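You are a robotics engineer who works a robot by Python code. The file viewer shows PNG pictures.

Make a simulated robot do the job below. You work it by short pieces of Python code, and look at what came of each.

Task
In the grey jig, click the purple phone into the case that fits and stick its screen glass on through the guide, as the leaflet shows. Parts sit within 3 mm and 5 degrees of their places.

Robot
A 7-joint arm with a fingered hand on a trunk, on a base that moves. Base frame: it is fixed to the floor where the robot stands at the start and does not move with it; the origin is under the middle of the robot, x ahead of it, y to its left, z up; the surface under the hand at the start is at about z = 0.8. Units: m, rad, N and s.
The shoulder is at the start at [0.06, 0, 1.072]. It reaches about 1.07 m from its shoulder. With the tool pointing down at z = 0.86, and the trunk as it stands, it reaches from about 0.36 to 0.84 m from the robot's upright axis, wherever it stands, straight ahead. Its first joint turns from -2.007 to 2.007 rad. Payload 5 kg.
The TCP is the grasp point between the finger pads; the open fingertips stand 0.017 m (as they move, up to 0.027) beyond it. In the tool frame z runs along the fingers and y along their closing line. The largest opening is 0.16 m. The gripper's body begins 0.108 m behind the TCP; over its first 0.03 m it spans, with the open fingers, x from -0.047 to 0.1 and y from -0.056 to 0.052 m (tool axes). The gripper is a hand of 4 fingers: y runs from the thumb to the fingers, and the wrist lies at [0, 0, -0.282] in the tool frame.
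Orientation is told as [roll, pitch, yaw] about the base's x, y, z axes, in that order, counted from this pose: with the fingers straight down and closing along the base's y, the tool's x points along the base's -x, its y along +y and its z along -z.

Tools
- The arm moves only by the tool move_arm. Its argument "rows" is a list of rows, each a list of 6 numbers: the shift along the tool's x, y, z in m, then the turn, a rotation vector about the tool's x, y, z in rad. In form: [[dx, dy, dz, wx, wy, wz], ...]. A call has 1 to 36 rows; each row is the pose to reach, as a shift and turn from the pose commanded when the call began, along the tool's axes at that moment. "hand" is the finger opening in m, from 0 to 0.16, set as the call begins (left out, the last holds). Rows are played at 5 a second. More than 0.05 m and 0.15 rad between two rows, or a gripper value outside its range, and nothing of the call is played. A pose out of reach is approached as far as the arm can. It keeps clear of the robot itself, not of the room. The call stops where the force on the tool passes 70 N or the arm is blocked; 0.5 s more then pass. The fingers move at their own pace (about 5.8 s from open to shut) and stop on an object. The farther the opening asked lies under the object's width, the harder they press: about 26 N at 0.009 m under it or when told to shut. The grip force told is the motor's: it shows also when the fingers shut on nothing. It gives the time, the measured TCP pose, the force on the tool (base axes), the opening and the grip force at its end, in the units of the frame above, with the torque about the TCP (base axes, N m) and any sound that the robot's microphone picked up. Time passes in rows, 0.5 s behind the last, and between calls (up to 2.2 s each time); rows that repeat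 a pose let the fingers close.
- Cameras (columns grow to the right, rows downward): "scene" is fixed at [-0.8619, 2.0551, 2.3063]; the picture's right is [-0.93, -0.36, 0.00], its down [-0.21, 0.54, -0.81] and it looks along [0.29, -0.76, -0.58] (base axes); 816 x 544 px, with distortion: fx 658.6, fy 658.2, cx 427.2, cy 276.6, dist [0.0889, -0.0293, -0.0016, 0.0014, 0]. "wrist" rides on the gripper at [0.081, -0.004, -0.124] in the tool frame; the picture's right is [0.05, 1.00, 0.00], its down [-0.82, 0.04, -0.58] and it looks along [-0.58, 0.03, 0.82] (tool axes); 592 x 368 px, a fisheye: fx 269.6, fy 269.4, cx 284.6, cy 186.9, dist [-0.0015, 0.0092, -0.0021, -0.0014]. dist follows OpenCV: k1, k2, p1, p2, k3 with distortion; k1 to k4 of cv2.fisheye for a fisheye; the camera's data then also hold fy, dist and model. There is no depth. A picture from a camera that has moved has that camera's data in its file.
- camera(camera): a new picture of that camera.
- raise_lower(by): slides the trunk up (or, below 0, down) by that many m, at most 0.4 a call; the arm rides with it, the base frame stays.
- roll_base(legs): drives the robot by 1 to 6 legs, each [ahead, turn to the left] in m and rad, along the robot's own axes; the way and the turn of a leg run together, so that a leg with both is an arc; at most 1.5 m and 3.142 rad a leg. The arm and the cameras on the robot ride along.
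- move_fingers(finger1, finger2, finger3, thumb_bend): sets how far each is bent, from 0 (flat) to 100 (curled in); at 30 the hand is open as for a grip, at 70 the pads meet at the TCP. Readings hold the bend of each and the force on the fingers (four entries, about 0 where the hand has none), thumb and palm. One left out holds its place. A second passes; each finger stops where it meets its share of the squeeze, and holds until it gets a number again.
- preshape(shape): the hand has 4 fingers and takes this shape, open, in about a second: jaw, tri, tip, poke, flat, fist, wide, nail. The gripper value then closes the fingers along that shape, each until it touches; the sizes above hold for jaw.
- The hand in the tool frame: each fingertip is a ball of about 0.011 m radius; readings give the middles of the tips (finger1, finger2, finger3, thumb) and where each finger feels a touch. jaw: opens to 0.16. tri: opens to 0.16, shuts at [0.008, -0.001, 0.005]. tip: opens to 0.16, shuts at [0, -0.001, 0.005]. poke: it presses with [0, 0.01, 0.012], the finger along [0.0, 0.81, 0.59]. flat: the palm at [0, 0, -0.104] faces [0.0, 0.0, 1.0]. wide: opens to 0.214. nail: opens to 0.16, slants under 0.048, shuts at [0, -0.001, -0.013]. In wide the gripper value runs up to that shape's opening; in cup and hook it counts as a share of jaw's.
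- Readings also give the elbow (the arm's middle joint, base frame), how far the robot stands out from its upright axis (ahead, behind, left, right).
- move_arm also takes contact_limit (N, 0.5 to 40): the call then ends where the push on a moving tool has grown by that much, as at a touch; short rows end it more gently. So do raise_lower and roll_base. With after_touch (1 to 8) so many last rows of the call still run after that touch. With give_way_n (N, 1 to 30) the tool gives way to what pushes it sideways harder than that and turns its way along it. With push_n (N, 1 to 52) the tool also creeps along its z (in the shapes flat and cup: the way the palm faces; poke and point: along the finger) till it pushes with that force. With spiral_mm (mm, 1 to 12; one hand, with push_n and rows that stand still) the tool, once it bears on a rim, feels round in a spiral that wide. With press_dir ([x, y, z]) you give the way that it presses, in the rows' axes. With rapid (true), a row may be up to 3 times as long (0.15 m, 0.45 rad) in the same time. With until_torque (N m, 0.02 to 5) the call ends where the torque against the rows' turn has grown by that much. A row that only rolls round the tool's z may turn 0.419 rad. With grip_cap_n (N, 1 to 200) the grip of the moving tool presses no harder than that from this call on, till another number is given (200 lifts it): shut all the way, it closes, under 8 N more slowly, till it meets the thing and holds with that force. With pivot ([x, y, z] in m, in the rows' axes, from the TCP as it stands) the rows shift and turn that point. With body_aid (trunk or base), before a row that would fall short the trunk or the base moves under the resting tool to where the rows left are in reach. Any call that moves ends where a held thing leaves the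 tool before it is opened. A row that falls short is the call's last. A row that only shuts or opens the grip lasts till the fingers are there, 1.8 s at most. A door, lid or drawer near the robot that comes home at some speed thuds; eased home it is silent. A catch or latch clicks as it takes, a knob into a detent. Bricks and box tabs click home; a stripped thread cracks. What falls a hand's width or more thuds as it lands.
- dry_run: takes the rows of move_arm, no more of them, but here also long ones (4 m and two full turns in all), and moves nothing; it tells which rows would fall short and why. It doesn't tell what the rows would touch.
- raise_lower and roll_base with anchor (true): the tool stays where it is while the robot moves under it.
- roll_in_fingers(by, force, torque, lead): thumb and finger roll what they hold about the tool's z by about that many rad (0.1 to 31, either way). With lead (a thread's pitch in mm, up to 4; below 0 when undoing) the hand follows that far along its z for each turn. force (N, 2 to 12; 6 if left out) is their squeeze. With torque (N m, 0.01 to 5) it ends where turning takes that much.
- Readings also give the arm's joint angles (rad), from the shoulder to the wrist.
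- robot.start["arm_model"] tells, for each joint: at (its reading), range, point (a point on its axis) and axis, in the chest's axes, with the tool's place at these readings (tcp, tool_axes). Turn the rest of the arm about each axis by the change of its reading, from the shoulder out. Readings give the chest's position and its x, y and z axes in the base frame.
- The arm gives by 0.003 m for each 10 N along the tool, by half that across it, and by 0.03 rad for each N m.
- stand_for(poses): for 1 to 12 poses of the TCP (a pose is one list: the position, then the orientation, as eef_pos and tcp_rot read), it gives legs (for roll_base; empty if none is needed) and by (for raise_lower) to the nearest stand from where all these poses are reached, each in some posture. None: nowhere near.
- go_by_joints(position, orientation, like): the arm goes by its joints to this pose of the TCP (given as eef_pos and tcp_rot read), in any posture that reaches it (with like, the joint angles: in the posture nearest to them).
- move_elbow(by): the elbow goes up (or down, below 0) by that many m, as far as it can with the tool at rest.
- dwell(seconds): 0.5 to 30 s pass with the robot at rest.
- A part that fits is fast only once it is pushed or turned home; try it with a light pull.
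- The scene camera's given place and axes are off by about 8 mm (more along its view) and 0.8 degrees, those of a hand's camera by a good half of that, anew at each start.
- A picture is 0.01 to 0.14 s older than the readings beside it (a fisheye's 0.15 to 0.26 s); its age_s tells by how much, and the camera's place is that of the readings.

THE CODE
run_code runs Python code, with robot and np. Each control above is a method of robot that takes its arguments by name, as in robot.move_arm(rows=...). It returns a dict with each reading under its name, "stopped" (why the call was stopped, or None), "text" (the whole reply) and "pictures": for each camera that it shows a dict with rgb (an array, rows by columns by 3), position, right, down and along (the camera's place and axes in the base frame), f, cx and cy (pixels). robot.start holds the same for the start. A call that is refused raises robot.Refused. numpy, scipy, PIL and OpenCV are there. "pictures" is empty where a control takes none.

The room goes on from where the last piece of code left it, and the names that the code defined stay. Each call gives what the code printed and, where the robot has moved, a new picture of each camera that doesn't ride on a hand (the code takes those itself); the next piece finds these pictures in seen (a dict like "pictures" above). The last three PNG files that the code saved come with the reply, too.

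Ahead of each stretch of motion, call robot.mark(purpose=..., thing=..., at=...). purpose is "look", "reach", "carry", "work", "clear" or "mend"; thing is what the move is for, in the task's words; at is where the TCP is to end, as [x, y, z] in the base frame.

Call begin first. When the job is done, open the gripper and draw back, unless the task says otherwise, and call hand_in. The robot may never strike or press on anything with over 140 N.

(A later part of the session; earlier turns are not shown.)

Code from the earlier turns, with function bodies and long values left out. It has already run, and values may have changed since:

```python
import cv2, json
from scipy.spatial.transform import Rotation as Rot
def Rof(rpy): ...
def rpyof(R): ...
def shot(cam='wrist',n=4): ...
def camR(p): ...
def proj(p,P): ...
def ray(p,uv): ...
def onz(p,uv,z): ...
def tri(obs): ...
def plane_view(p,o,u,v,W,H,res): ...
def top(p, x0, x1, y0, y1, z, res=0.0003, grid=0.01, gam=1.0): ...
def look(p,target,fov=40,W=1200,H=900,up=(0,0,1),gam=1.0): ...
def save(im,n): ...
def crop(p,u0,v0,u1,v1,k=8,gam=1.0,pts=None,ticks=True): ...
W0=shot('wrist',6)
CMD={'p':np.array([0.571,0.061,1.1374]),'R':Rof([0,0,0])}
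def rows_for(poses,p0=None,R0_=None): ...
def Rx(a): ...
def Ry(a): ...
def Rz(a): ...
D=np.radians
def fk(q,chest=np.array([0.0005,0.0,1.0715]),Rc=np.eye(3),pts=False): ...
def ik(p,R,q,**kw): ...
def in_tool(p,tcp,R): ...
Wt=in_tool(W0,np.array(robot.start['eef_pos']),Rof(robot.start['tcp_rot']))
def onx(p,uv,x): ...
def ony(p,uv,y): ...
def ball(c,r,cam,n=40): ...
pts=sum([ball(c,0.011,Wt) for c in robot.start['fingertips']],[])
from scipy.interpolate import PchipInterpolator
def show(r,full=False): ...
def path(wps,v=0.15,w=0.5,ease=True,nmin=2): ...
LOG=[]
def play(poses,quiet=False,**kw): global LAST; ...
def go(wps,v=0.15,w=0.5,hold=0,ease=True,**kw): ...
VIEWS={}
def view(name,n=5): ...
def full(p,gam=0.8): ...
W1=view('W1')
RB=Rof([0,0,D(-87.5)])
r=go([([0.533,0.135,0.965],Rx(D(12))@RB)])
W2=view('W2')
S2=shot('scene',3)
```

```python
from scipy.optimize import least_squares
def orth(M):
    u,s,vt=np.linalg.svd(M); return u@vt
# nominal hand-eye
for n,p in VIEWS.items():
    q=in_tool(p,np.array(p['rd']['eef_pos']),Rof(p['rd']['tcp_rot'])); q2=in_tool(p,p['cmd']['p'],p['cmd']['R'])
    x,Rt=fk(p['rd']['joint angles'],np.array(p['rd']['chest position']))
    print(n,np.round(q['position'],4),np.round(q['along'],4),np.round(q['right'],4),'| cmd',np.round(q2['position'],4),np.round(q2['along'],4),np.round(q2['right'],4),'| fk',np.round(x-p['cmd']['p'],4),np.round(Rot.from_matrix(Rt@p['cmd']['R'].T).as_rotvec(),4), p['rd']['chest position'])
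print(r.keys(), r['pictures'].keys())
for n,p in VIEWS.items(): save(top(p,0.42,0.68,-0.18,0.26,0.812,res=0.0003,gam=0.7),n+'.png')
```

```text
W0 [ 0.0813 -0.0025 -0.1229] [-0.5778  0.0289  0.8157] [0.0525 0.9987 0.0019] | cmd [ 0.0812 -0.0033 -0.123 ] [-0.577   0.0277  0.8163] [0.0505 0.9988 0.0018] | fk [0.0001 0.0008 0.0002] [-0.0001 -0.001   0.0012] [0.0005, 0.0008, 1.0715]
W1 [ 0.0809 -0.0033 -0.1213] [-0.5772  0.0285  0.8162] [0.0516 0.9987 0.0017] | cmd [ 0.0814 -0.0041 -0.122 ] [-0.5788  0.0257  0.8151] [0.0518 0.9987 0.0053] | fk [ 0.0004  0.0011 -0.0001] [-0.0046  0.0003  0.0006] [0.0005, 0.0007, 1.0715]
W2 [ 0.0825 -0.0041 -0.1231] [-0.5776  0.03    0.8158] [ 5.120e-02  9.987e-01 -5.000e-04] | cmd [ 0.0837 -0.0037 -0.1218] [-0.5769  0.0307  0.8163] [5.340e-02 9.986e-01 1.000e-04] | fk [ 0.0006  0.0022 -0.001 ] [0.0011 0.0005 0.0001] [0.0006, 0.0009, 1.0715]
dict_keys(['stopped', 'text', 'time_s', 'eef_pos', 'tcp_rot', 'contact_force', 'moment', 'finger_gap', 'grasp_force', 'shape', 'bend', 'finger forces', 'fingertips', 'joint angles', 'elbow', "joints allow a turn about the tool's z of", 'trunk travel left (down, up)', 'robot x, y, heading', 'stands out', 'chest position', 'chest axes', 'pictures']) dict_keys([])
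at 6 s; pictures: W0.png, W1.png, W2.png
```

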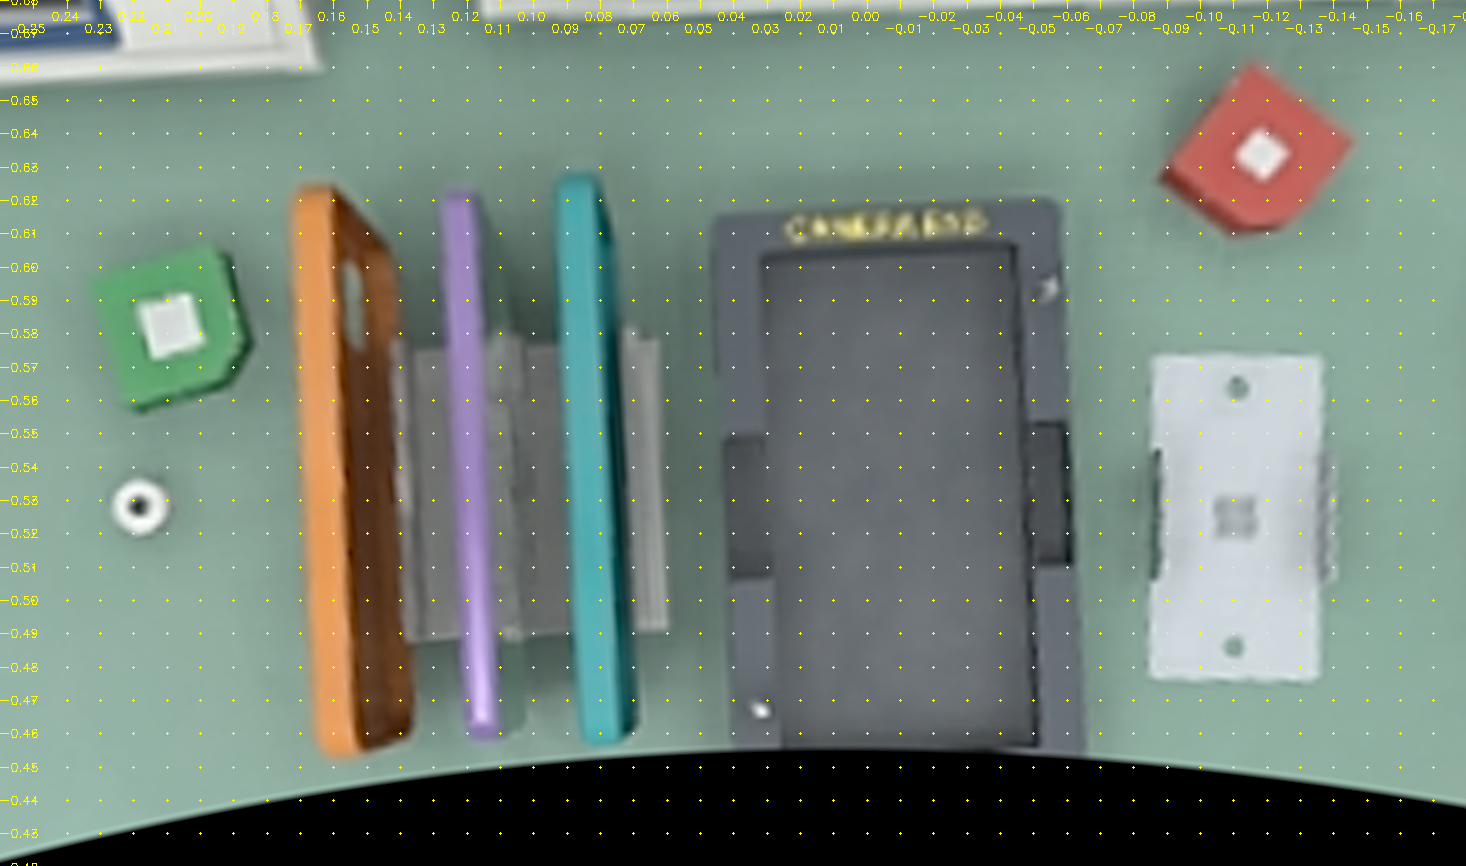

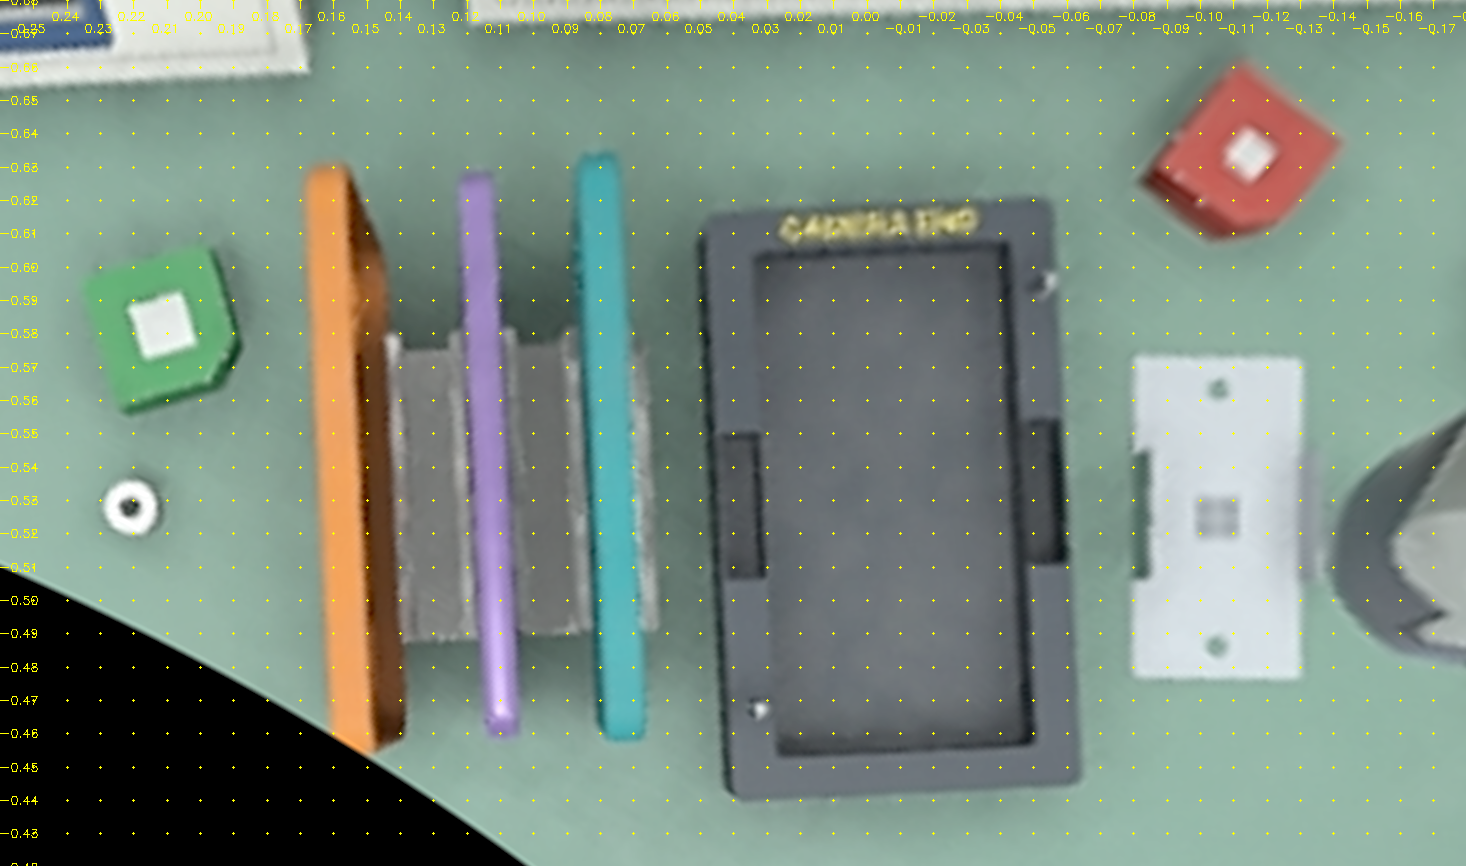

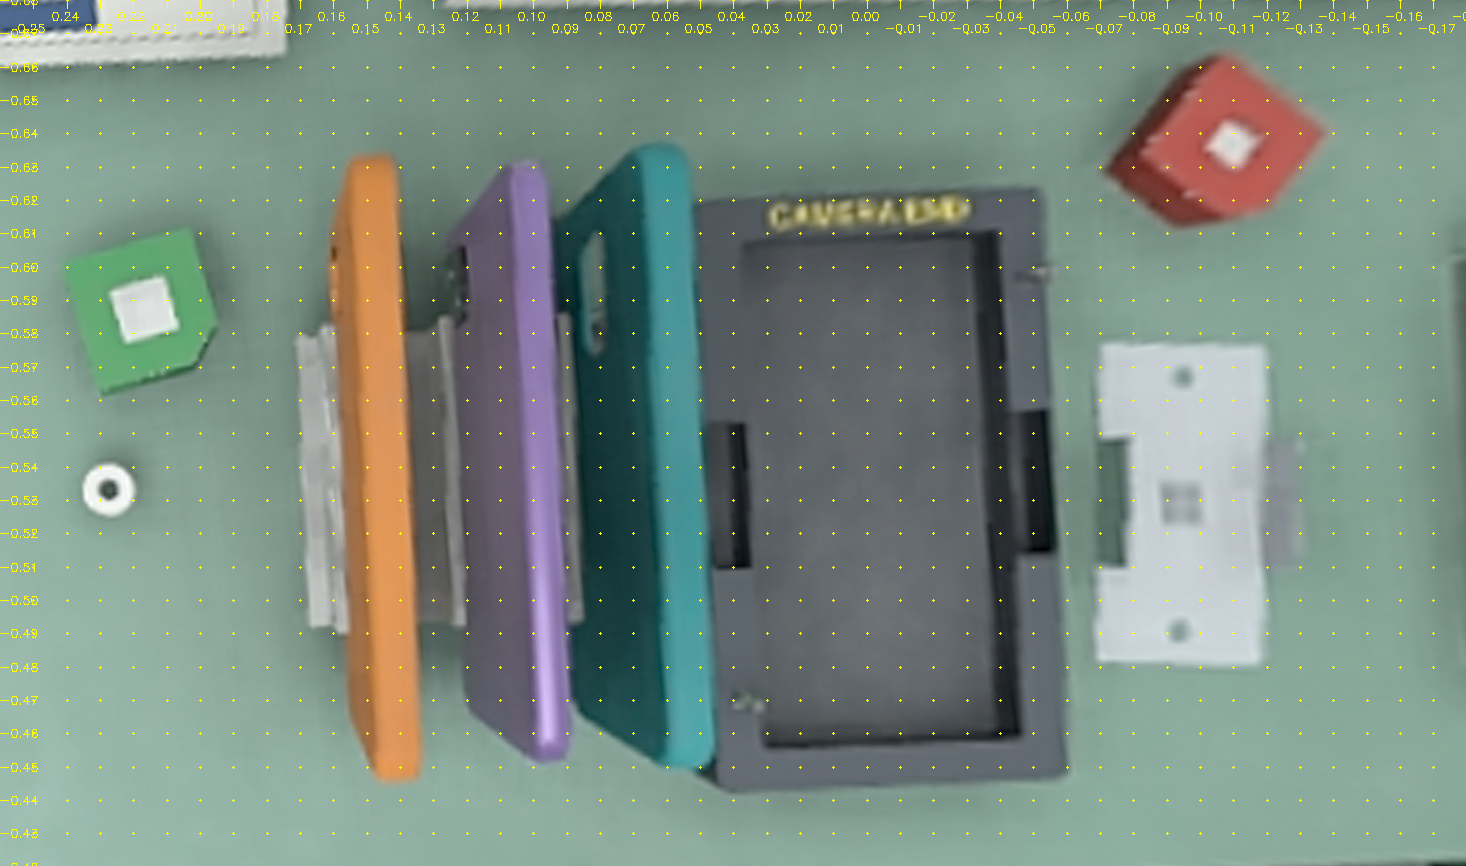

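```python
HEp=np.array([0.0813,-0.0037,-0.1236]); 
_a=np.array([-0.5775,0.029,0.8159]);_r=np.array([0.0518,0.9987,0.001]); HER=orth(np.array([_r,np.cross(_a,_r),_a]).T)  # cam->tool
def tool_prior(p):
    Rc=orth(camR(p).T)@HER.T; pc=p['position']-Rc@HEp
    Rr=Rof(p['rd']['tcp_rot']); pr=np.array(p['rd']['eef_pos'])
    if p.get('loaded'): return (pc+pr)/2,orth(Rc+Rr)
    return (pc+pr+0.7*p['cmd']['p'])/2.7, orth(Rc+Rr+0.3*p['cmd']['R'])
CAL={'he':np.zeros(6),'d':{}}
def cal(n,he=None,d=None):
    p=VIEWS[n]; he=CAL['he'] if he is None else he; d=CAL['d'].get(n,np.zeros(6)) if d is None else d
    if 'prior' not in p: p['prior']=tool_prior(p)
    t,R=p['prior']; t=t+d[:3]; R=Rot.from_rotvec(d[3:]).as_matrix()@R
    Rc=R@Rot.from_rotvec(he[3:]).as_matrix()@HER
    q=dict(p); q['position']=t+R@(HEp+he[:3]); q['right'],q['down'],q['along']=Rc.T; q['tcp']=t; q['R']=R
    return q
FE={}
def basis(nrm):
    nrm=np.array(nrm,float);nrm/=np.linalg.norm(nrm);u=np.cross([0,1,0],nrm);u/=np.linalg.norm(u);return u,np.cross(nrm,u)
def addf(name,ref,uv,z=None,half=0.008,nrm=(0,0,1),X=None):
    c=cal(ref)
    if X is None: X=onz(c,uv,z)
    FE[name]=dict(ref=ref,X=np.array(X),half=half,n=nrm,obs={ref:np.array(uv,float)},sc={})
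def match(name,vn,search=0.012,res=0.0003,thr=0.85):
    f=FE[name];u,v=basis(f['n']);nr=np.cross(u,v);cr=cal(f['ref']);d=ray(cr,f['obs'][f['ref']])
    X=cr['position']+d*((f['X']-cr['position'])@nr)/(d@nr)
    h=int(f['half']/res);s=int(search/res);c=cal(vn)
    q=proj(c,X)
    f['obs'].pop(vn,None)
    if not(5<q[0]<587 and 5<q[1]<363) or abs(ray(c,q)@nr)<0.3: return
    T=plane_view(cr,X-h*res*(u+v),u,v,2*h+1,2*h+1,res);I=plane_view(c,X-(h+s)*res*(u+v),u,v,2*(h+s)+1,2*(h+s)+1,res)
    T=cv2.GaussianBlur(T.astype(np.float32),(0,0),1.5);I=cv2.GaussianBlur(I.astype(np.float32),(0,0),1.5)
    m=cv2.matchTemplate(I,T,cv2.TM_CCOEFF_NORMED);i,j=np.unravel_index(m.argmax(),m.shape);f['sc'][vn]=round(float(m.max()),2)
    if m.max()<thr or i in(0,2*s) or j in(0,2*s): return
    di=0.5*(m[i-1,j]-m[i+1,j])/(m[i-1,j]-2*m[i,j]+m[i+1,j]);dj=0.5*(m[i,j-1]-m[i,j+1])/(m[i,j-1]-2*m[i,j]+m[i,j+1])
    f['obs'][vn]=proj(c,X+res*((j+dj-s)*u+(i+di-s)*v))
EXTRA=[]
def BA(vs=None,verbose=True):
    vs=vs or list(VIEWS);fs=[k for k,f in FE.items() if sum(v in f['obs'] for v in vs)>=2]
    idx={v:[i for i,k in enumerate(fs) if v in FE[k]['obs']] for v in vs}
    ob={v:np.array([FE[fs[i]]['obs'][v] for i in idx[v]]).reshape(-1,2) for v in vs}
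    x0=np.r_[CAL['he'],np.concatenate([CAL['d'].get(v,np.zeros(6)) for v in vs]),np.concatenate([FE[k]['X'] for k in fs])]
    def res(x):
        he=x[:6];X=x[6+6*len(vs):].reshape(-1,3);o=[he[:3]/0.004,he[3:]/0.007]
        for i,v in enumerate(vs):
            d=x[6+6*i:12+6*i];o+=[d[:3]/0.0005,d[3:]/0.0013]
            if idx[v]:
                e=((proj(cal(v,he,d),X[idx[v]])-ob[v])/0.25).ravel(); o.append(np.sign(e)*np.sqrt(4*np.log1p(e*e/4)))
        for g in EXTRA: o.append(g(he,dict(zip(fs,X))))
        return np.concatenate(o)
    s=least_squares(res,x0,x_scale=0.001,max_nfev=40);x=s.x
    CAL['he']=x[:6]
    for i,v in enumerate(vs): CAL['d'][v]=x[6+6*i:12+6*i]
    for k,X in zip(fs,x[6+6*len(vs):].reshape(-1,3)): FE[k]['X']=X
    sd=np.sqrt(np.diag(np.linalg.inv(s.jac.T@s.jac)))
    print('he',np.round(x[:6]*1e3,1),'sd',np.round(sd[:6]*1e3,1),'cost',round(s.cost,1),len(s.fun)-len(x))
    if verbose:
        for v in vs: print(v,len(idx[v]),np.round(CAL['d'][v]*1e3,1),'rms',np.round(np.sqrt(np.mean((proj(cal(v),np.array([FE[fs[i]]['X'] for i in idx[v]]))-ob[v])**2)),2) if idx[v] else None,'tcp-cmd',np.round((cal(v)['tcp']-VIEWS[v]['cmd']['p'])*1e3,1))
def t2uv(p,px,py,z=0.812): return proj(p,[0.68-py*0.0003,0.26-px*0.0003,z])
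for n,(px,py),h in [('washer',(130,507),.009),('green',(162,325),.013),('red',(1250,155),.011),('st1',(1217,389),.006),('st2',(1216,646),.006),('stc',(1217,517),.01),('txt1',(800,228),.009),('txt2',(960,221),.009),('stA',(1302,358),.006),('stB',(1135,677),.006),('stC',(1133,357),.006),('stD',(1301,678),.006),('jigc',(1080,783),.006),('jigd',(1052,199),.006)]:
    addf(n,'W1',t2uv(W1,px,py),0.808,h)
addf('yellow','W1',(1281/3-.33,95/3-.33),0.808,.012); addf('nut','W1',(1406/3-.33,55/3-.33),0.805,.012)
# leaflet planes
for a in [[('W0',(938,385)),('W1',(1024,418)),('W2',(1207,452))],[('W0',(640,682)),('W1',(900,891))],[('W0',(648,450)),('W1',(790,654)),('W2',(1082,1018))],[('W0',(858,457)),('W1',(990,546)),('W2',(1195,842))],[('W0',(1143,433)),('W1',(1253,339)),('W2',(1319,159))],[('W0',(1129,715)),('W1',(1468,368))],[('W0',(1252,438)),('W1',(1365,269))]]:
    print(tri([(cal(v),(u[0]/3-.33,u[1]/3-.33)) for v,u in a]))
for k in FE:
    for v in('W0','W2'): match(k,v,0.016)
    print(k,FE[k]['sc'])
BA()
for k in FE: print(k,np.round(FE[k]['X'],4))
```

```text
(array([0.68742893, 0.12017801, 0.78843261]), [array([0.6, 1.4]), array([-0.1,  0.5]), array([-2.5, -0.1])])
(array([ 0.78506221, -0.04034462,  0.96224194]), [array([0.6, 0.6]), array([-0.9, -0.3])])
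(array([ 0.6295076 , -0.00921251,  0.96748793]), [array([  8.8, -10.8]), array([-11.2,   7.2]), array([14.7,  0. ])])
(array([0.62802908, 0.07367522, 0.97471575]), [array([ 7.4, -9.2]), array([-9. ,  9.1]), array([12. , -2.1])])
(array([0.68988785, 0.24520117, 0.83259828]), [array([0.9, 1.4]), array([0.2, 0.6]), array([-3.3,  0.7])])
(array([ 0.32724117, -0.03438023,  1.39467382]), [array([1704. , 1218.4]), array([156.5, -78. ])])
(array([0.67938458, 0.31570674, 0.84189696]), [array([0.9, 0.3]), array([-1. ,  0.2])])
washer {'W0': 0.97, 'W2': 0.98}
green {'W0': 0.99, 'W2': 0.99}
red {'W0': 0.99, 'W2': 0.98}
st1 {'W0': 0.98, 'W2': 0.99}
st2 {'W0': 0.99, 'W2': 0.98}
stc {'W0': 0.98, 'W2': 0.97}
txt1 {'W0': 0.92, 'W2': 0.95}
txt2 {'W0': 0.89, 'W2': 0.93}
stA {'W0': 1.0, 'W2': 1.0}
stB {'W0': 0.99, 'W2': 0.99}
stC {'W0': 0.99, 'W2': 0.99}
stD {'W0': 1.0, 'W2': 0.99}
jigc {'W2': 0.99}
jigd {'W0': 0.99, 'W2': 0.98}
yellow {'W0': 0.98}
nut {'W0': 0.97}
he [-2.3  2.6 -0.4  1.3 -8.5  1.6] sd [1.6 1.8 3.9 4.2 4.1 6.8] cost 5.6 42
W0 15 [-0.  -0.1  0.1 -0.2  0.1 -0.5] rms 0.05 tcp-cmd [ 0.  -0.4 -0.1]
W1 16 [ 0.1  0.2 -0.1  0.6 -0.3 -1.5] rms 0.05 tcp-cmd [-0.4 -0.4 -0.4]
W2 14 [-0.1 -0.1  0.  -0.4  0.2  1.9] rms 0.06 tcp-cmd [ 0.2  1.5 -0.8]
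washer [0.5353 0.2222 0.8062]
green [0.5895 0.211  0.8113]
red [ 0.6398 -0.1181  0.8125]
st1 [ 0.5715 -0.114   0.8014]
st2 [ 0.4915 -0.1125  0.8022]
stc [ 0.5317 -0.1135  0.8018]
txt1 [0.6165 0.0195 0.8173]
txt2 [ 0.6176 -0.0277  0.8195]
stA [ 0.5813 -0.1405  0.8013]
stB [ 0.482  -0.0873  0.8021]
stC [ 0.5814 -0.0879  0.8016]
stD [ 0.4815 -0.1386  0.8026]
jigc [ 0.4507 -0.0621  0.8193]
jigd [ 0.6247 -0.0557  0.8177]
yellow [0.5935 0.3189 0.8129]
nut [0.6029 0.408  0.8118]
at 6 s; pictures: none, as the robot has not moved
```

```python
nl=Rz(D(2))@np.array([-np.sin(D(60)),0,np.cos(D(60))])
def onplane(c,uv,o,n):
    d=ray(c,uv);return c['position']+d*((np.array(o)-c['position'])@n)/(d@n)
o1=tri([(cal(v),(u[0]/3-.33,u[1]/3-.33)) for v,u in[('W0',(858,457)),('W1',(990,546))]]);print(o1)
o2=tri([(cal(v),(u[0]/3-.33,u[1]/3-.33)) for v,u in[('W0',(1143,433)),('W1',(1253,339)),('W2',(1319,159))]]);print(o2)
for i,u in enumerate([(990,546),(790,654),(1110,635),(1030,985),(884,955),(1022,475),(845,592),(1160,722),(945,848),(1037,920),(720,797),(572,740),(680,862),(920,492),(965,693)]):
    uv=(u[0]/3-.33,u[1]/3-.33);addf('L%d'%i,'W1',uv,half=0.011,nrm=nl,X=onplane(cal('W1'),uv,o1[0],nl))
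for i,u in enumerate([(1253,339),(1310,303),(1365,269),(1208,365),(1400,245),(1547,392),(1545,188),(1410,335)]):
    uv=(u[0]/3-.33,u[1]/3-.33);addf('M%d'%i,'W1',uv,half=0.012,nrm=nl,X=onplane(cal('W1'),uv,o2[0],nl))
for it in range(2):
    for k in FE:
        for v in('W0','W2'): match(k,v,0.008 if it==0 else 0.003,thr=0.88)
    BA()
for k in FE: print(k,np.round(FE[k]['X'],4),FE[k]['sc'],[np.round(proj(cal(v),FE[k]['X'])-o,1).tolist() for v,o in FE[k]['obs'].items()])
def tcam():
    c=cal('W2'); return in_tool(c,c['tcp'],c['R'])
Wt=tcam(); Wt['rgb']=W0['rgb']
pts=sum([ball(c,0.011,Wt) for c in [[0.03,0.0902,0.0065],[0,0.0902,0.0065],[-0.03,0.0902,0.0065],[0,-0.0923,0.0043]]],[])
save(np.hstack([crop(Wt,90,100,180,250,k=7,gam=0.7,pts=pts),crop(Wt,380,100,500,250,k=7,gam=0.7,pts=pts)]),'a.png')
```

```text
(array([0.71255114, 0.07117236, 0.85266502]), [array([0.2, 0.2]), array([-0.3, -0.1])])
(array([0.68932058, 0.24028419, 0.84305116]), [array([-0.2, -0.1]), array([ 0.2, -0.1]), array([0.1, 0. ])])
he [-3.   2.7 -0.3  2.  -6.7  1.3] sd [1.1 1.4 3.9 3.1 2.6 6.8] cost 7.3 74
W0 32 [-0.  -0.2  0.2 -0.   0.  -0.4] rms 0.05 tcp-cmd [-0.  -0.4 -0.1]
W1 34 [ 0.1  0.3 -0.2  0.3 -0.  -1.7] rms 0.05 tcp-cmd [-0.3 -0.3 -0.5]
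W2 22 [-0.1 -0.1  0.1 -0.3 -0.   2.1] rms 0.05 tcp-cmd [ 0.1  1.5 -0.8]
he [-2.9  2.7 -0.3  2.  -6.9  1.3] sd [1.1 1.4 3.9 3.1 2.6 6.8] cost 7.1 74
W0 32 [-0.  -0.2  0.2 -0.   0.  -0.4] rms 0.05 tcp-cmd [-0.  -0.4 -0.1]
W1 34 [ 0.1  0.3 -0.2  0.3 -0.  -1.7] rms 0.05 tcp-cmd [-0.3 -0.3 -0.5]
W2 22 [-0.1 -0.1  0.1 -0.3 -0.   2.1] rms 0.05 tcp-cmd [ 0.1  1.5 -0.8]
washer [0.5352 0.2222 0.8055] {'W0': 0.97, 'W2': 0.98} [[-0.0, 0.1], [-0.0, 0.0], [-0.1, -0.1]]
green [0.5895 0.211  0.8105] {'W0': 0.99, 'W2': 0.99} [[0.0, 0.0], [-0.0, 0.1], [-0.1, -0.0]]
red [ 0.6401 -0.1188  0.8112] {'W0': 0.99, 'W2': 0.98} [[-0.1, -0.0], [0.0, 0.0], [0.0, 0.0]]
st1 [ 0.5716 -0.1147  0.8001] {'W0': 0.98, 'W2': 0.99} [[-0.1, -0.0], [0.0, -0.1], [0.1, 0.0]]
st2 [ 0.4914 -0.1133  0.8008] {'W0': 0.99, 'W2': 0.98} [[0.0, -0.1], [-0.0, -0.0], [0.1, 0.1]]
stc [ 0.5317 -0.1142  0.8005] {'W0': 0.98, 'W2': 0.98} [[-0.0, 0.0], [0.0, -0.0], [0.0, -0.0]]
txt1 [0.6166 0.0193 0.8164] {'W0': 0.92, 'W2': 0.95} [[0.1, 0.1], [-0.0, -0.0], [-0.1, -0.0]]
txt2 [ 0.6177 -0.0279  0.8187] {'W0': 0.9, 'W2': 0.93} [[-0.1, 0.1], [0.1, 0.1], [-0.1, -0.1]]
stA [ 0.5814 -0.1413  0.7999] {'W0': 1.0, 'W2': 1.0} [[0.1, 0.0], [-0.0, -0.1], [0.0, 0.0]]
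stB [ 0.4819 -0.088   0.8008] {'W0': 0.99, 'W2': 0.99} [[0.1, -0.1], [-0.1, 0.0], [0.0, 0.0]]
stC [ 0.5815 -0.0884  0.8004] {'W0': 0.99, 'W2': 0.99} [[-0.1, -0.0], [0.1, 0.1], [-0.0, -0.0]]
stD [ 0.4814 -0.1396  0.8011] {'W0': 1.0, 'W2': 0.99} [[0.0, -0.1], [-0.0, -0.1], [0.1, 0.1]]
jigc [ 0.4506 -0.0627  0.8182] {'W2': 0.99} [[-0.0, -0.1], [0.1, 0.0]]
jigd [ 0.6248 -0.0561  0.8168] {'W0': 0.99, 'W2': 0.98} [[-0.0, 0.0], [0.0, 0.0], [-0.0, -0.0]]
yellow [0.5932 0.3184 0.813 ] {'W0': 0.98} [[0.0, -0.0], [-0.0, -0.0]]
nut [0.6024 0.4071 0.8123] {'W0': 0.97} [[-0.0, 0.0], [0.0, 0.0]]
L0 [0.7139 0.0712 0.8505] {'W0': 0.98, 'W2': 0.09} [[0.0, 0.0], [-0.0, -0.0]]
L1 [ 0.7154 -0.0517  0.8472] {'W0': 0.98, 'W2': 0.98} [[0.0, -0.0], [-0.0, 0.0], [-0.0, 0.0]]
L2 [0.7479 0.1037 0.9127] {'W0': 0.98, 'W2': -0.07} [[0.0, 0.0], [-0.0, -0.0]]
L3 [0.8159 0.0052 1.0259] {'W0': 0.98, 'W2': 0.75} [[0.0, 0.0], [-0.0, -0.0]]
L4 [ 0.7986 -0.0576  0.9921] {'W0': 0.98, 'W2': 0.08} [[-0.0, -0.0], [0.0, 0.0]]
L5 [0.7011 0.1025 0.8268] {'W0': 0.99, 'W2': 0.5} [[-0.0, -0.0], [0.0, 0.0]]
L6 [ 0.7065 -0.0095  0.8334] {'W0': 0.99, 'W2': 1.0} [[0.0, 0.0], [-0.0, 0.0], [-0.0, -0.0]]
L7 [0.7714 0.1063 0.9535] {'W0': 0.99, 'W2': 0.83} [[0.0, 0.0], [-0.0, -0.0]]
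L8 [ 0.7786 -0.0088  0.96  ] {'W0': 0.98, 'W2': 0.42} [[-0.1, -0.0], [0.0, 0.1]]
L9 [0.8042 0.0191 1.0012] {'W0': 0.99, 'W2': 0.98} [[0.1, -0.2], [-0.1, 0.1], [-0.0, 0.1]]
L10 [ 0.7442 -0.1197  0.8959] {'W0': 1.0, 'W2': -0.08} [[-0.0, -0.0], [0.0, 0.0]]
L11 [ 0.7074 -0.2184  0.8287] {'W0': 0.38, 'W2': 0.97} [[-0.0, -0.0], [0.0, 0.0]]
L12 [ 0.7579 -0.1587  0.9173] {'W0': 0.48, 'W2': 0.39} [[-0.1, 0.3]]
L13 [0.6904 0.0503 0.8078] {'W0': 0.97, 'W2': 0.97} [[-0.0, 0.0], [0.0, 0.0], [-0.0, -0.0]]
L14 [0.7458 0.0293 0.9042] {'W0': 0.95, 'W2': 0.52} [[0.1, 0.0], [-0.1, -0.1]]
M0 [0.6889 0.2396 0.843 ] {'W0': 0.97, 'W2': 0.97} [[-0.0, 0.1], [0.0, -0.0], [-0.0, -0.0]]
M1 [0.6863 0.2763 0.8443] {'W0': 0.97, 'W2': 0.98} [[-0.0, 0.1], [0.0, -0.1], [0.0, -0.0]]
M2 [0.6856 0.3153 0.843 ] {'W0': 0.98} [[-0.0, 0.0], [0.0, 0.0]]
M3 [0.6899 0.2122 0.8418] {'W0': 0.98, 'W2': 0.99} [[0.0, 0.0], [-0.0, -0.1], [0.0, -0.0]]
M4 [0.6848 0.3434 0.8414] {'W0': 0.51} [[0.3, 0.1]]
M5 [0.7386 0.352  0.9351] {'W0': 0.05} [[0.4, 0.1]]
M6 [0.6896 0.4498 0.8562] {'W0': 0.49} [[0.3, 0.1]]
M7 [0.7086 0.3098 0.8806] {'W0': 0.1} [[0.3, 0.1]]
at 6 s; pictures: a.png
```

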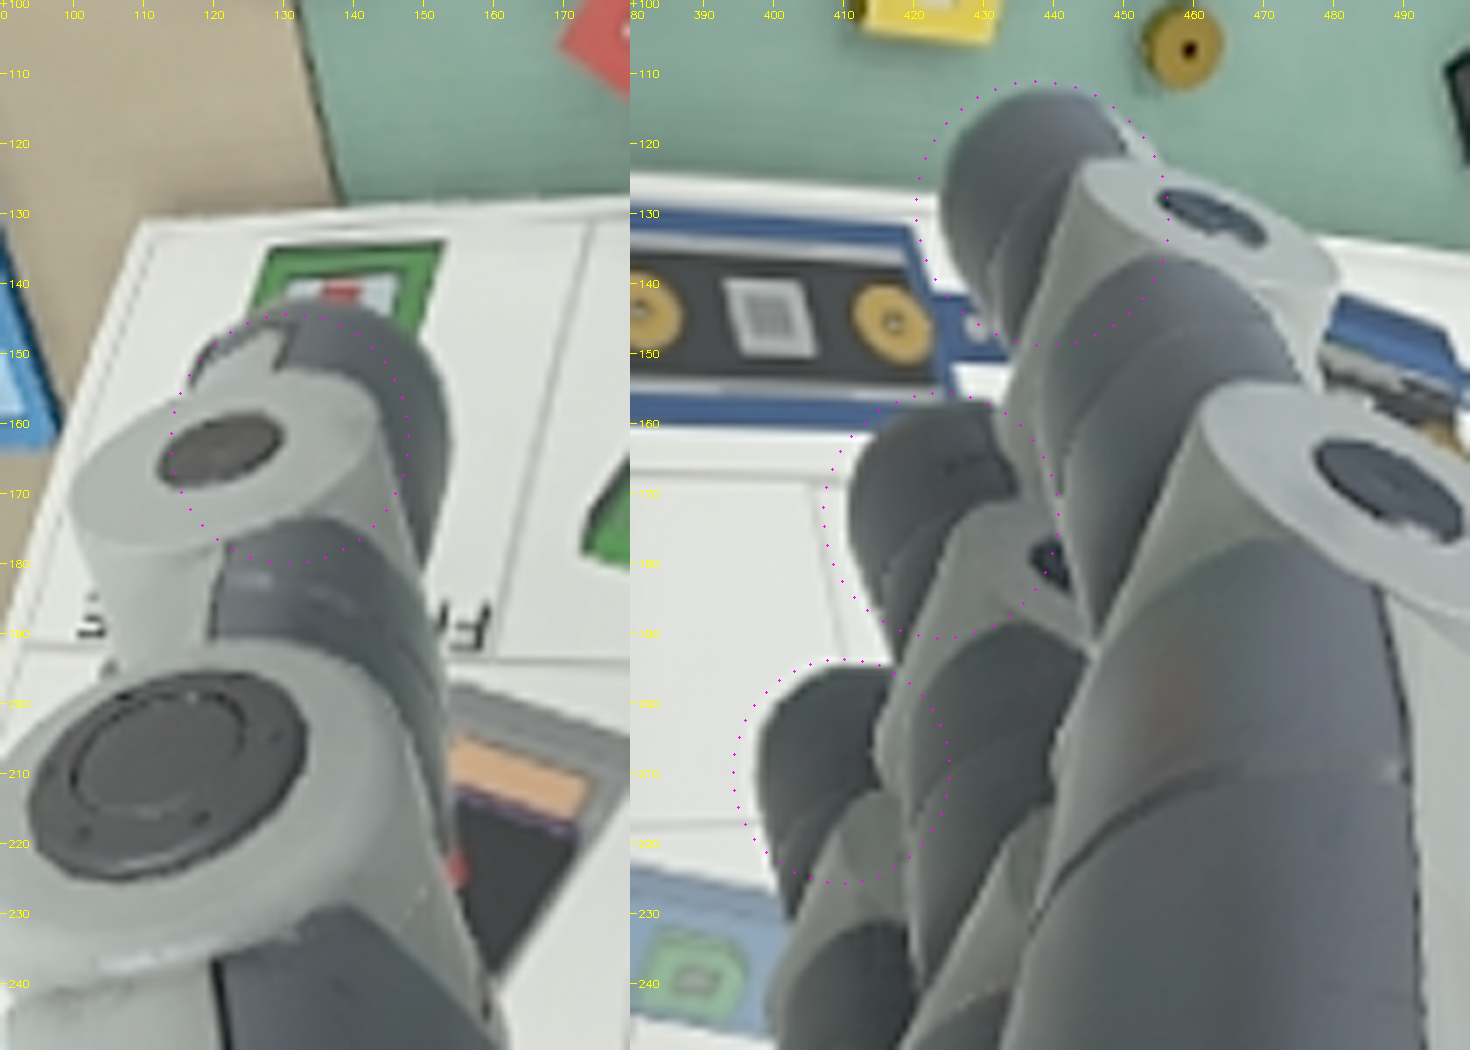

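```python
TIPS=[([0,-0.0923,0.0043],0.0123,[(135,142.3),(153.5,163),(150,151.5)]),([0.03,0.0902,0.0065],0.0102,[(439,112.5),(424,129),(428,118.5)]),([0,0.0902,0.0065],0.0102,[(428,157),(410.8,171),(415,161.5)]),([-0.03,0.0902,0.0065],0.0102,[(412,194.7),(397.8,208),(402,198.3)])]
_c0=dict(W0);_c0['right'],_c0['down'],_c0['along']=np.eye(3)
TR=[(np.array(c),r_,[ray(_c0,u) for u in us]) for c,r_,us in TIPS]
def gtip(he,X):
    Rc=Rot.from_rotvec(he[3:]).as_matrix()@HER;o=[]
    for c,r_,ds in TR:
        for d in ds: o.append((np.linalg.norm(np.cross(Rc@d,c-HEp-he[:3]))-r_)/(0.0008 if r_>0.012 else 0.0014))
    return np.array(o)
def gflat(he,X):
    z=np.array([X[k][2] for k in('st1','st2','stc','stA','stB','stC','stD')]); j=np.array([X[k][2] for k in('jigc','jigd','txt1','txt2')])
    return np.r_[(z-z.mean())/0.0005,(j-j.mean())/0.001,(X['green'][2]-X['red'][2])/0.0006]
EXTRA[:]=[gtip,gflat]; BA(); print(np.round(gtip(CAL['he'],0),1)); print({k:np.round(FE[k]['X'],4) for k in('stc','jigc','jigd','txt1','txt2')})
from scipy.ndimage import map_coordinates
from scipy.spatial import ConvexHull
def rrect(L,W,r,n=7):
    o=[]
    for k,(sx,sy) in enumerate([(1,1),(-1,1),(-1,-1),(1,-1)]):
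        for t in np.linspace(0,np.pi/2,n)+k*np.pi/2: o.append([sx*(L/2-r)+r*np.cos(t),sy*(W/2-r)+r*np.sin(t)])
    return np.array(o)
def slab(L,W,T,r,b=0.001):
    return np.vstack([np.c_[rrect(L-2*i,W-2*i,r-i),np.full(28,z)] for i,z in[(b,-T/2),(0,-T/2+b),(0,T/2-b/3),(b/3,T/2)]])
def edge_find(c,q,n,s=3,chan=None,sign=0):
    t=np.arange(-s-1,s+1.01,0.125);xy=q[None]+t[:,None]*n[None]
    if xy.min()<0 or xy[:,0].max()>591 or xy[:,1].max()>367: return None
    im=c['rgb']
    pr=np.stack([map_coordinates(im[...,k],[xy[:,1],xy[:,0]],order=1,output=float) for k in range(3)],1)
    g=pr[12:]-pr[:-12];tt=t[6:-6]
    g=np.linalg.norm(g,axis=1) if chan is None else (g@np.array(chan))*sign
    i=g.argmax()
    if i<2 or i>len(g)-3 or g[i]<=0: return None
    w=np.clip(g-0.6*g[i],0,None)*(abs(tt-tt[i])<1.5)
    return q+n*(w@tt/w.sum()),g[i]
def hull_planes(c,P):
    v=P-c['position'];a=v.mean(0);a/=np.linalg.norm(a);u=np.cross(a,[1,0.3,0]);u/=np.linalg.norm(u);w=np.cross(a,u)
    h=ConvexHull(np.c_[v@u,v@w]/(v@a)[:,None]).vertices;A=v[h];B=np.roll(A,-1,0)
    N=np.cross(B,A);N/=np.linalg.norm(N,axis=1)[:,None]
    return A,B,N
def sil_edges(c,P,s=3,chan=None,minG=15,keep=None):
    A,B,N=hull_planes(c,P);o=[]
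    for a,b,n in zip(A,B,N):
        m=max(1,int(np.linalg.norm(proj(c,c['position']+a)-proj(c,c['position']+b))/3))
        for t in(np.arange(m)+.5)/m:
            X=c['position']+a+(b-a)*t;q=proj(c,X);nn=proj(c,X+n*1e-4)-q;nn/=np.linalg.norm(nn)
            if keep and not keep(X,q): continue
            e=edge_find(c,q,nn,s,chan,-1)
            if e and e[1]>minG: o.append(e[0])
    return np.array(o).reshape(-1,2)
def fit_sil(model,x0,sd,vs,chan,ss=(4,2,1.5),minG=15,keep=None):
    x=np.array(x0,float);cs=[cal(v) for v in vs]
    for s in ss:
        E=[sil_edges(c,model(x),s,chan,minG,keep) for c in cs];RY=[np.array([ray(c,e) for e in e_]).reshape(-1,3) for c,e_ in zip(cs,E)]
        def res(x):
            P=model(x);e=np.concatenate([(r_@hull_planes(c,P)[2].T).max(1)*270/0.3 for c,r_ in zip(cs,RY)])
            return np.r_[np.sign(e)*np.sqrt(2*np.log1p(e*e/2)),(x-x0)/sd]
        so=least_squares(res,x,x_scale=0.001);x=so.x
    print('n',[len(e) for e in E],'rms',round(np.sqrt(np.mean(so.fun**2))*0.3,2),'sd',np.round(1e3*np.sqrt(np.diag(np.linalg.inv(so.jac.T@so.jac))),2))
    return x
def outline(c,P,step=0.002):
    A,B,N=hull_planes(c,P);return [c['position']+a+(b-a)*t for a,b in zip(A,B) for t in np.arange(0,1,min(1,step/np.linalg.norm(b-a)))]
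def mslab(x): return x[:3]+slab(*x[6:10])@(Rz(x[5])@Ry(x[4])@Rx(x[3])).T
sd=np.array([.01,.01,.01,.05,.005,.05,.005,.005,.003,.003])
xo=fit_sil(mslab,[0.537,0.149,0.84,np.pi/2,0,0.04,0.15,0.075,0.011,0.010],sd,['W0','W1','W2'],(1,-1,0),ss=(5,3,2,1.5));print(np.round(xo,4))
xp=fit_sil(mslab,[0.538,0.112,0.84,np.pi/2,0,0.04,0.145,0.07,0.008,0.009],sd,['W1','W2'],(0.5,-1,0.5),ss=(5,3,2,1.5));print(np.round(xp,4))
xt=fit_sil(mslab,[0.54,0.08,0.84,np.pi/2,0,0.04,0.15,0.075,0.011,0.010],sd,['W0','W1','W2'],(-1,0.3,0.7),ss=(5,3,2,1.5));print(np.round(xt,4))
for n,b,k in[('W0',(270,0,370,115),9),('W1',(220,0,370,140),8),('W2',(190,90,390,220),8)]:
    c=cal(n);save(crop(c,*b,k=k,gam=0.7,pts=outline(c,mslab(xo))+outline(c,mslab(xp))+outline(c,mslab(xt))),n+'.png')
```

```text
he [-3.1  0.6 -1.2 -1.2 -4.5  1.4] sd [0.7 0.7 0.8 2.3 2.  4.3] cost 10.0 98
W0 32 [-0.2  0.   0.3  0.6  0.2 -0.6] rms 0.05 tcp-cmd [-0.2 -0.3  0. ]
W1 34 [ 0.1  0.5 -0.1  0.1 -0.  -1.7] rms 0.06 tcp-cmd [-0.4 -0.1 -0.4]
W2 22 [ 0.1 -0.5 -0.2 -0.2  0.1  2.3] rms 0.07 tcp-cmd [ 0.3  1.1 -1. ]
[-0.   0.8  0.2  0.  -0.3 -0.4 -0.1 -0.3 -0.2 -0.2 -0.3 -0.1]
{'stc': array([ 0.5306, -0.1149,  0.7997]), 'jigc': array([ 0.4492, -0.0635,  0.817 ]), 'jigd': array([ 0.6237, -0.0564,  0.8169]), 'txt1': array([0.6155, 0.019 , 0.8167]), 'txt2': array([ 0.6169, -0.0287,  0.8177])}
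n [69, 75, 128] rms 0.22 sd [0.09 0.03 0.28 0.97 2.84 0.56 0.35 1.22 0.16 0.85]
[ 5.3750e-01  1.4730e-01  8.4330e-01  1.5265e+00 -5.0000e-04  4.4500e-02
  1.4980e-01  7.5900e-02  9.5000e-03  1.2900e-02]
n [96, 66] rms 0.14 sd [0.11 0.05 2.52 3.77 3.12 0.83 0.36 4.83 0.26 0.83]
[ 0.5394  0.1111  0.8405  1.5573 -0.0022  0.0444  0.1465  0.07    0.0081
  0.0119]
n [80, 95, 62] rms 0.32 sd [0.14 0.04 0.39 6.77 2.5  0.81 0.39 0.89 0.1  0.57]
[5.4020e-01 8.0700e-02 8.7280e-01 1.5723e+00 1.2000e-03 4.4400e-02
 1.4690e-01 1.4500e-02 9.5000e-03 9.0000e-03]
at 6 s; pictures: W0.png, W1.png, W2.png
```

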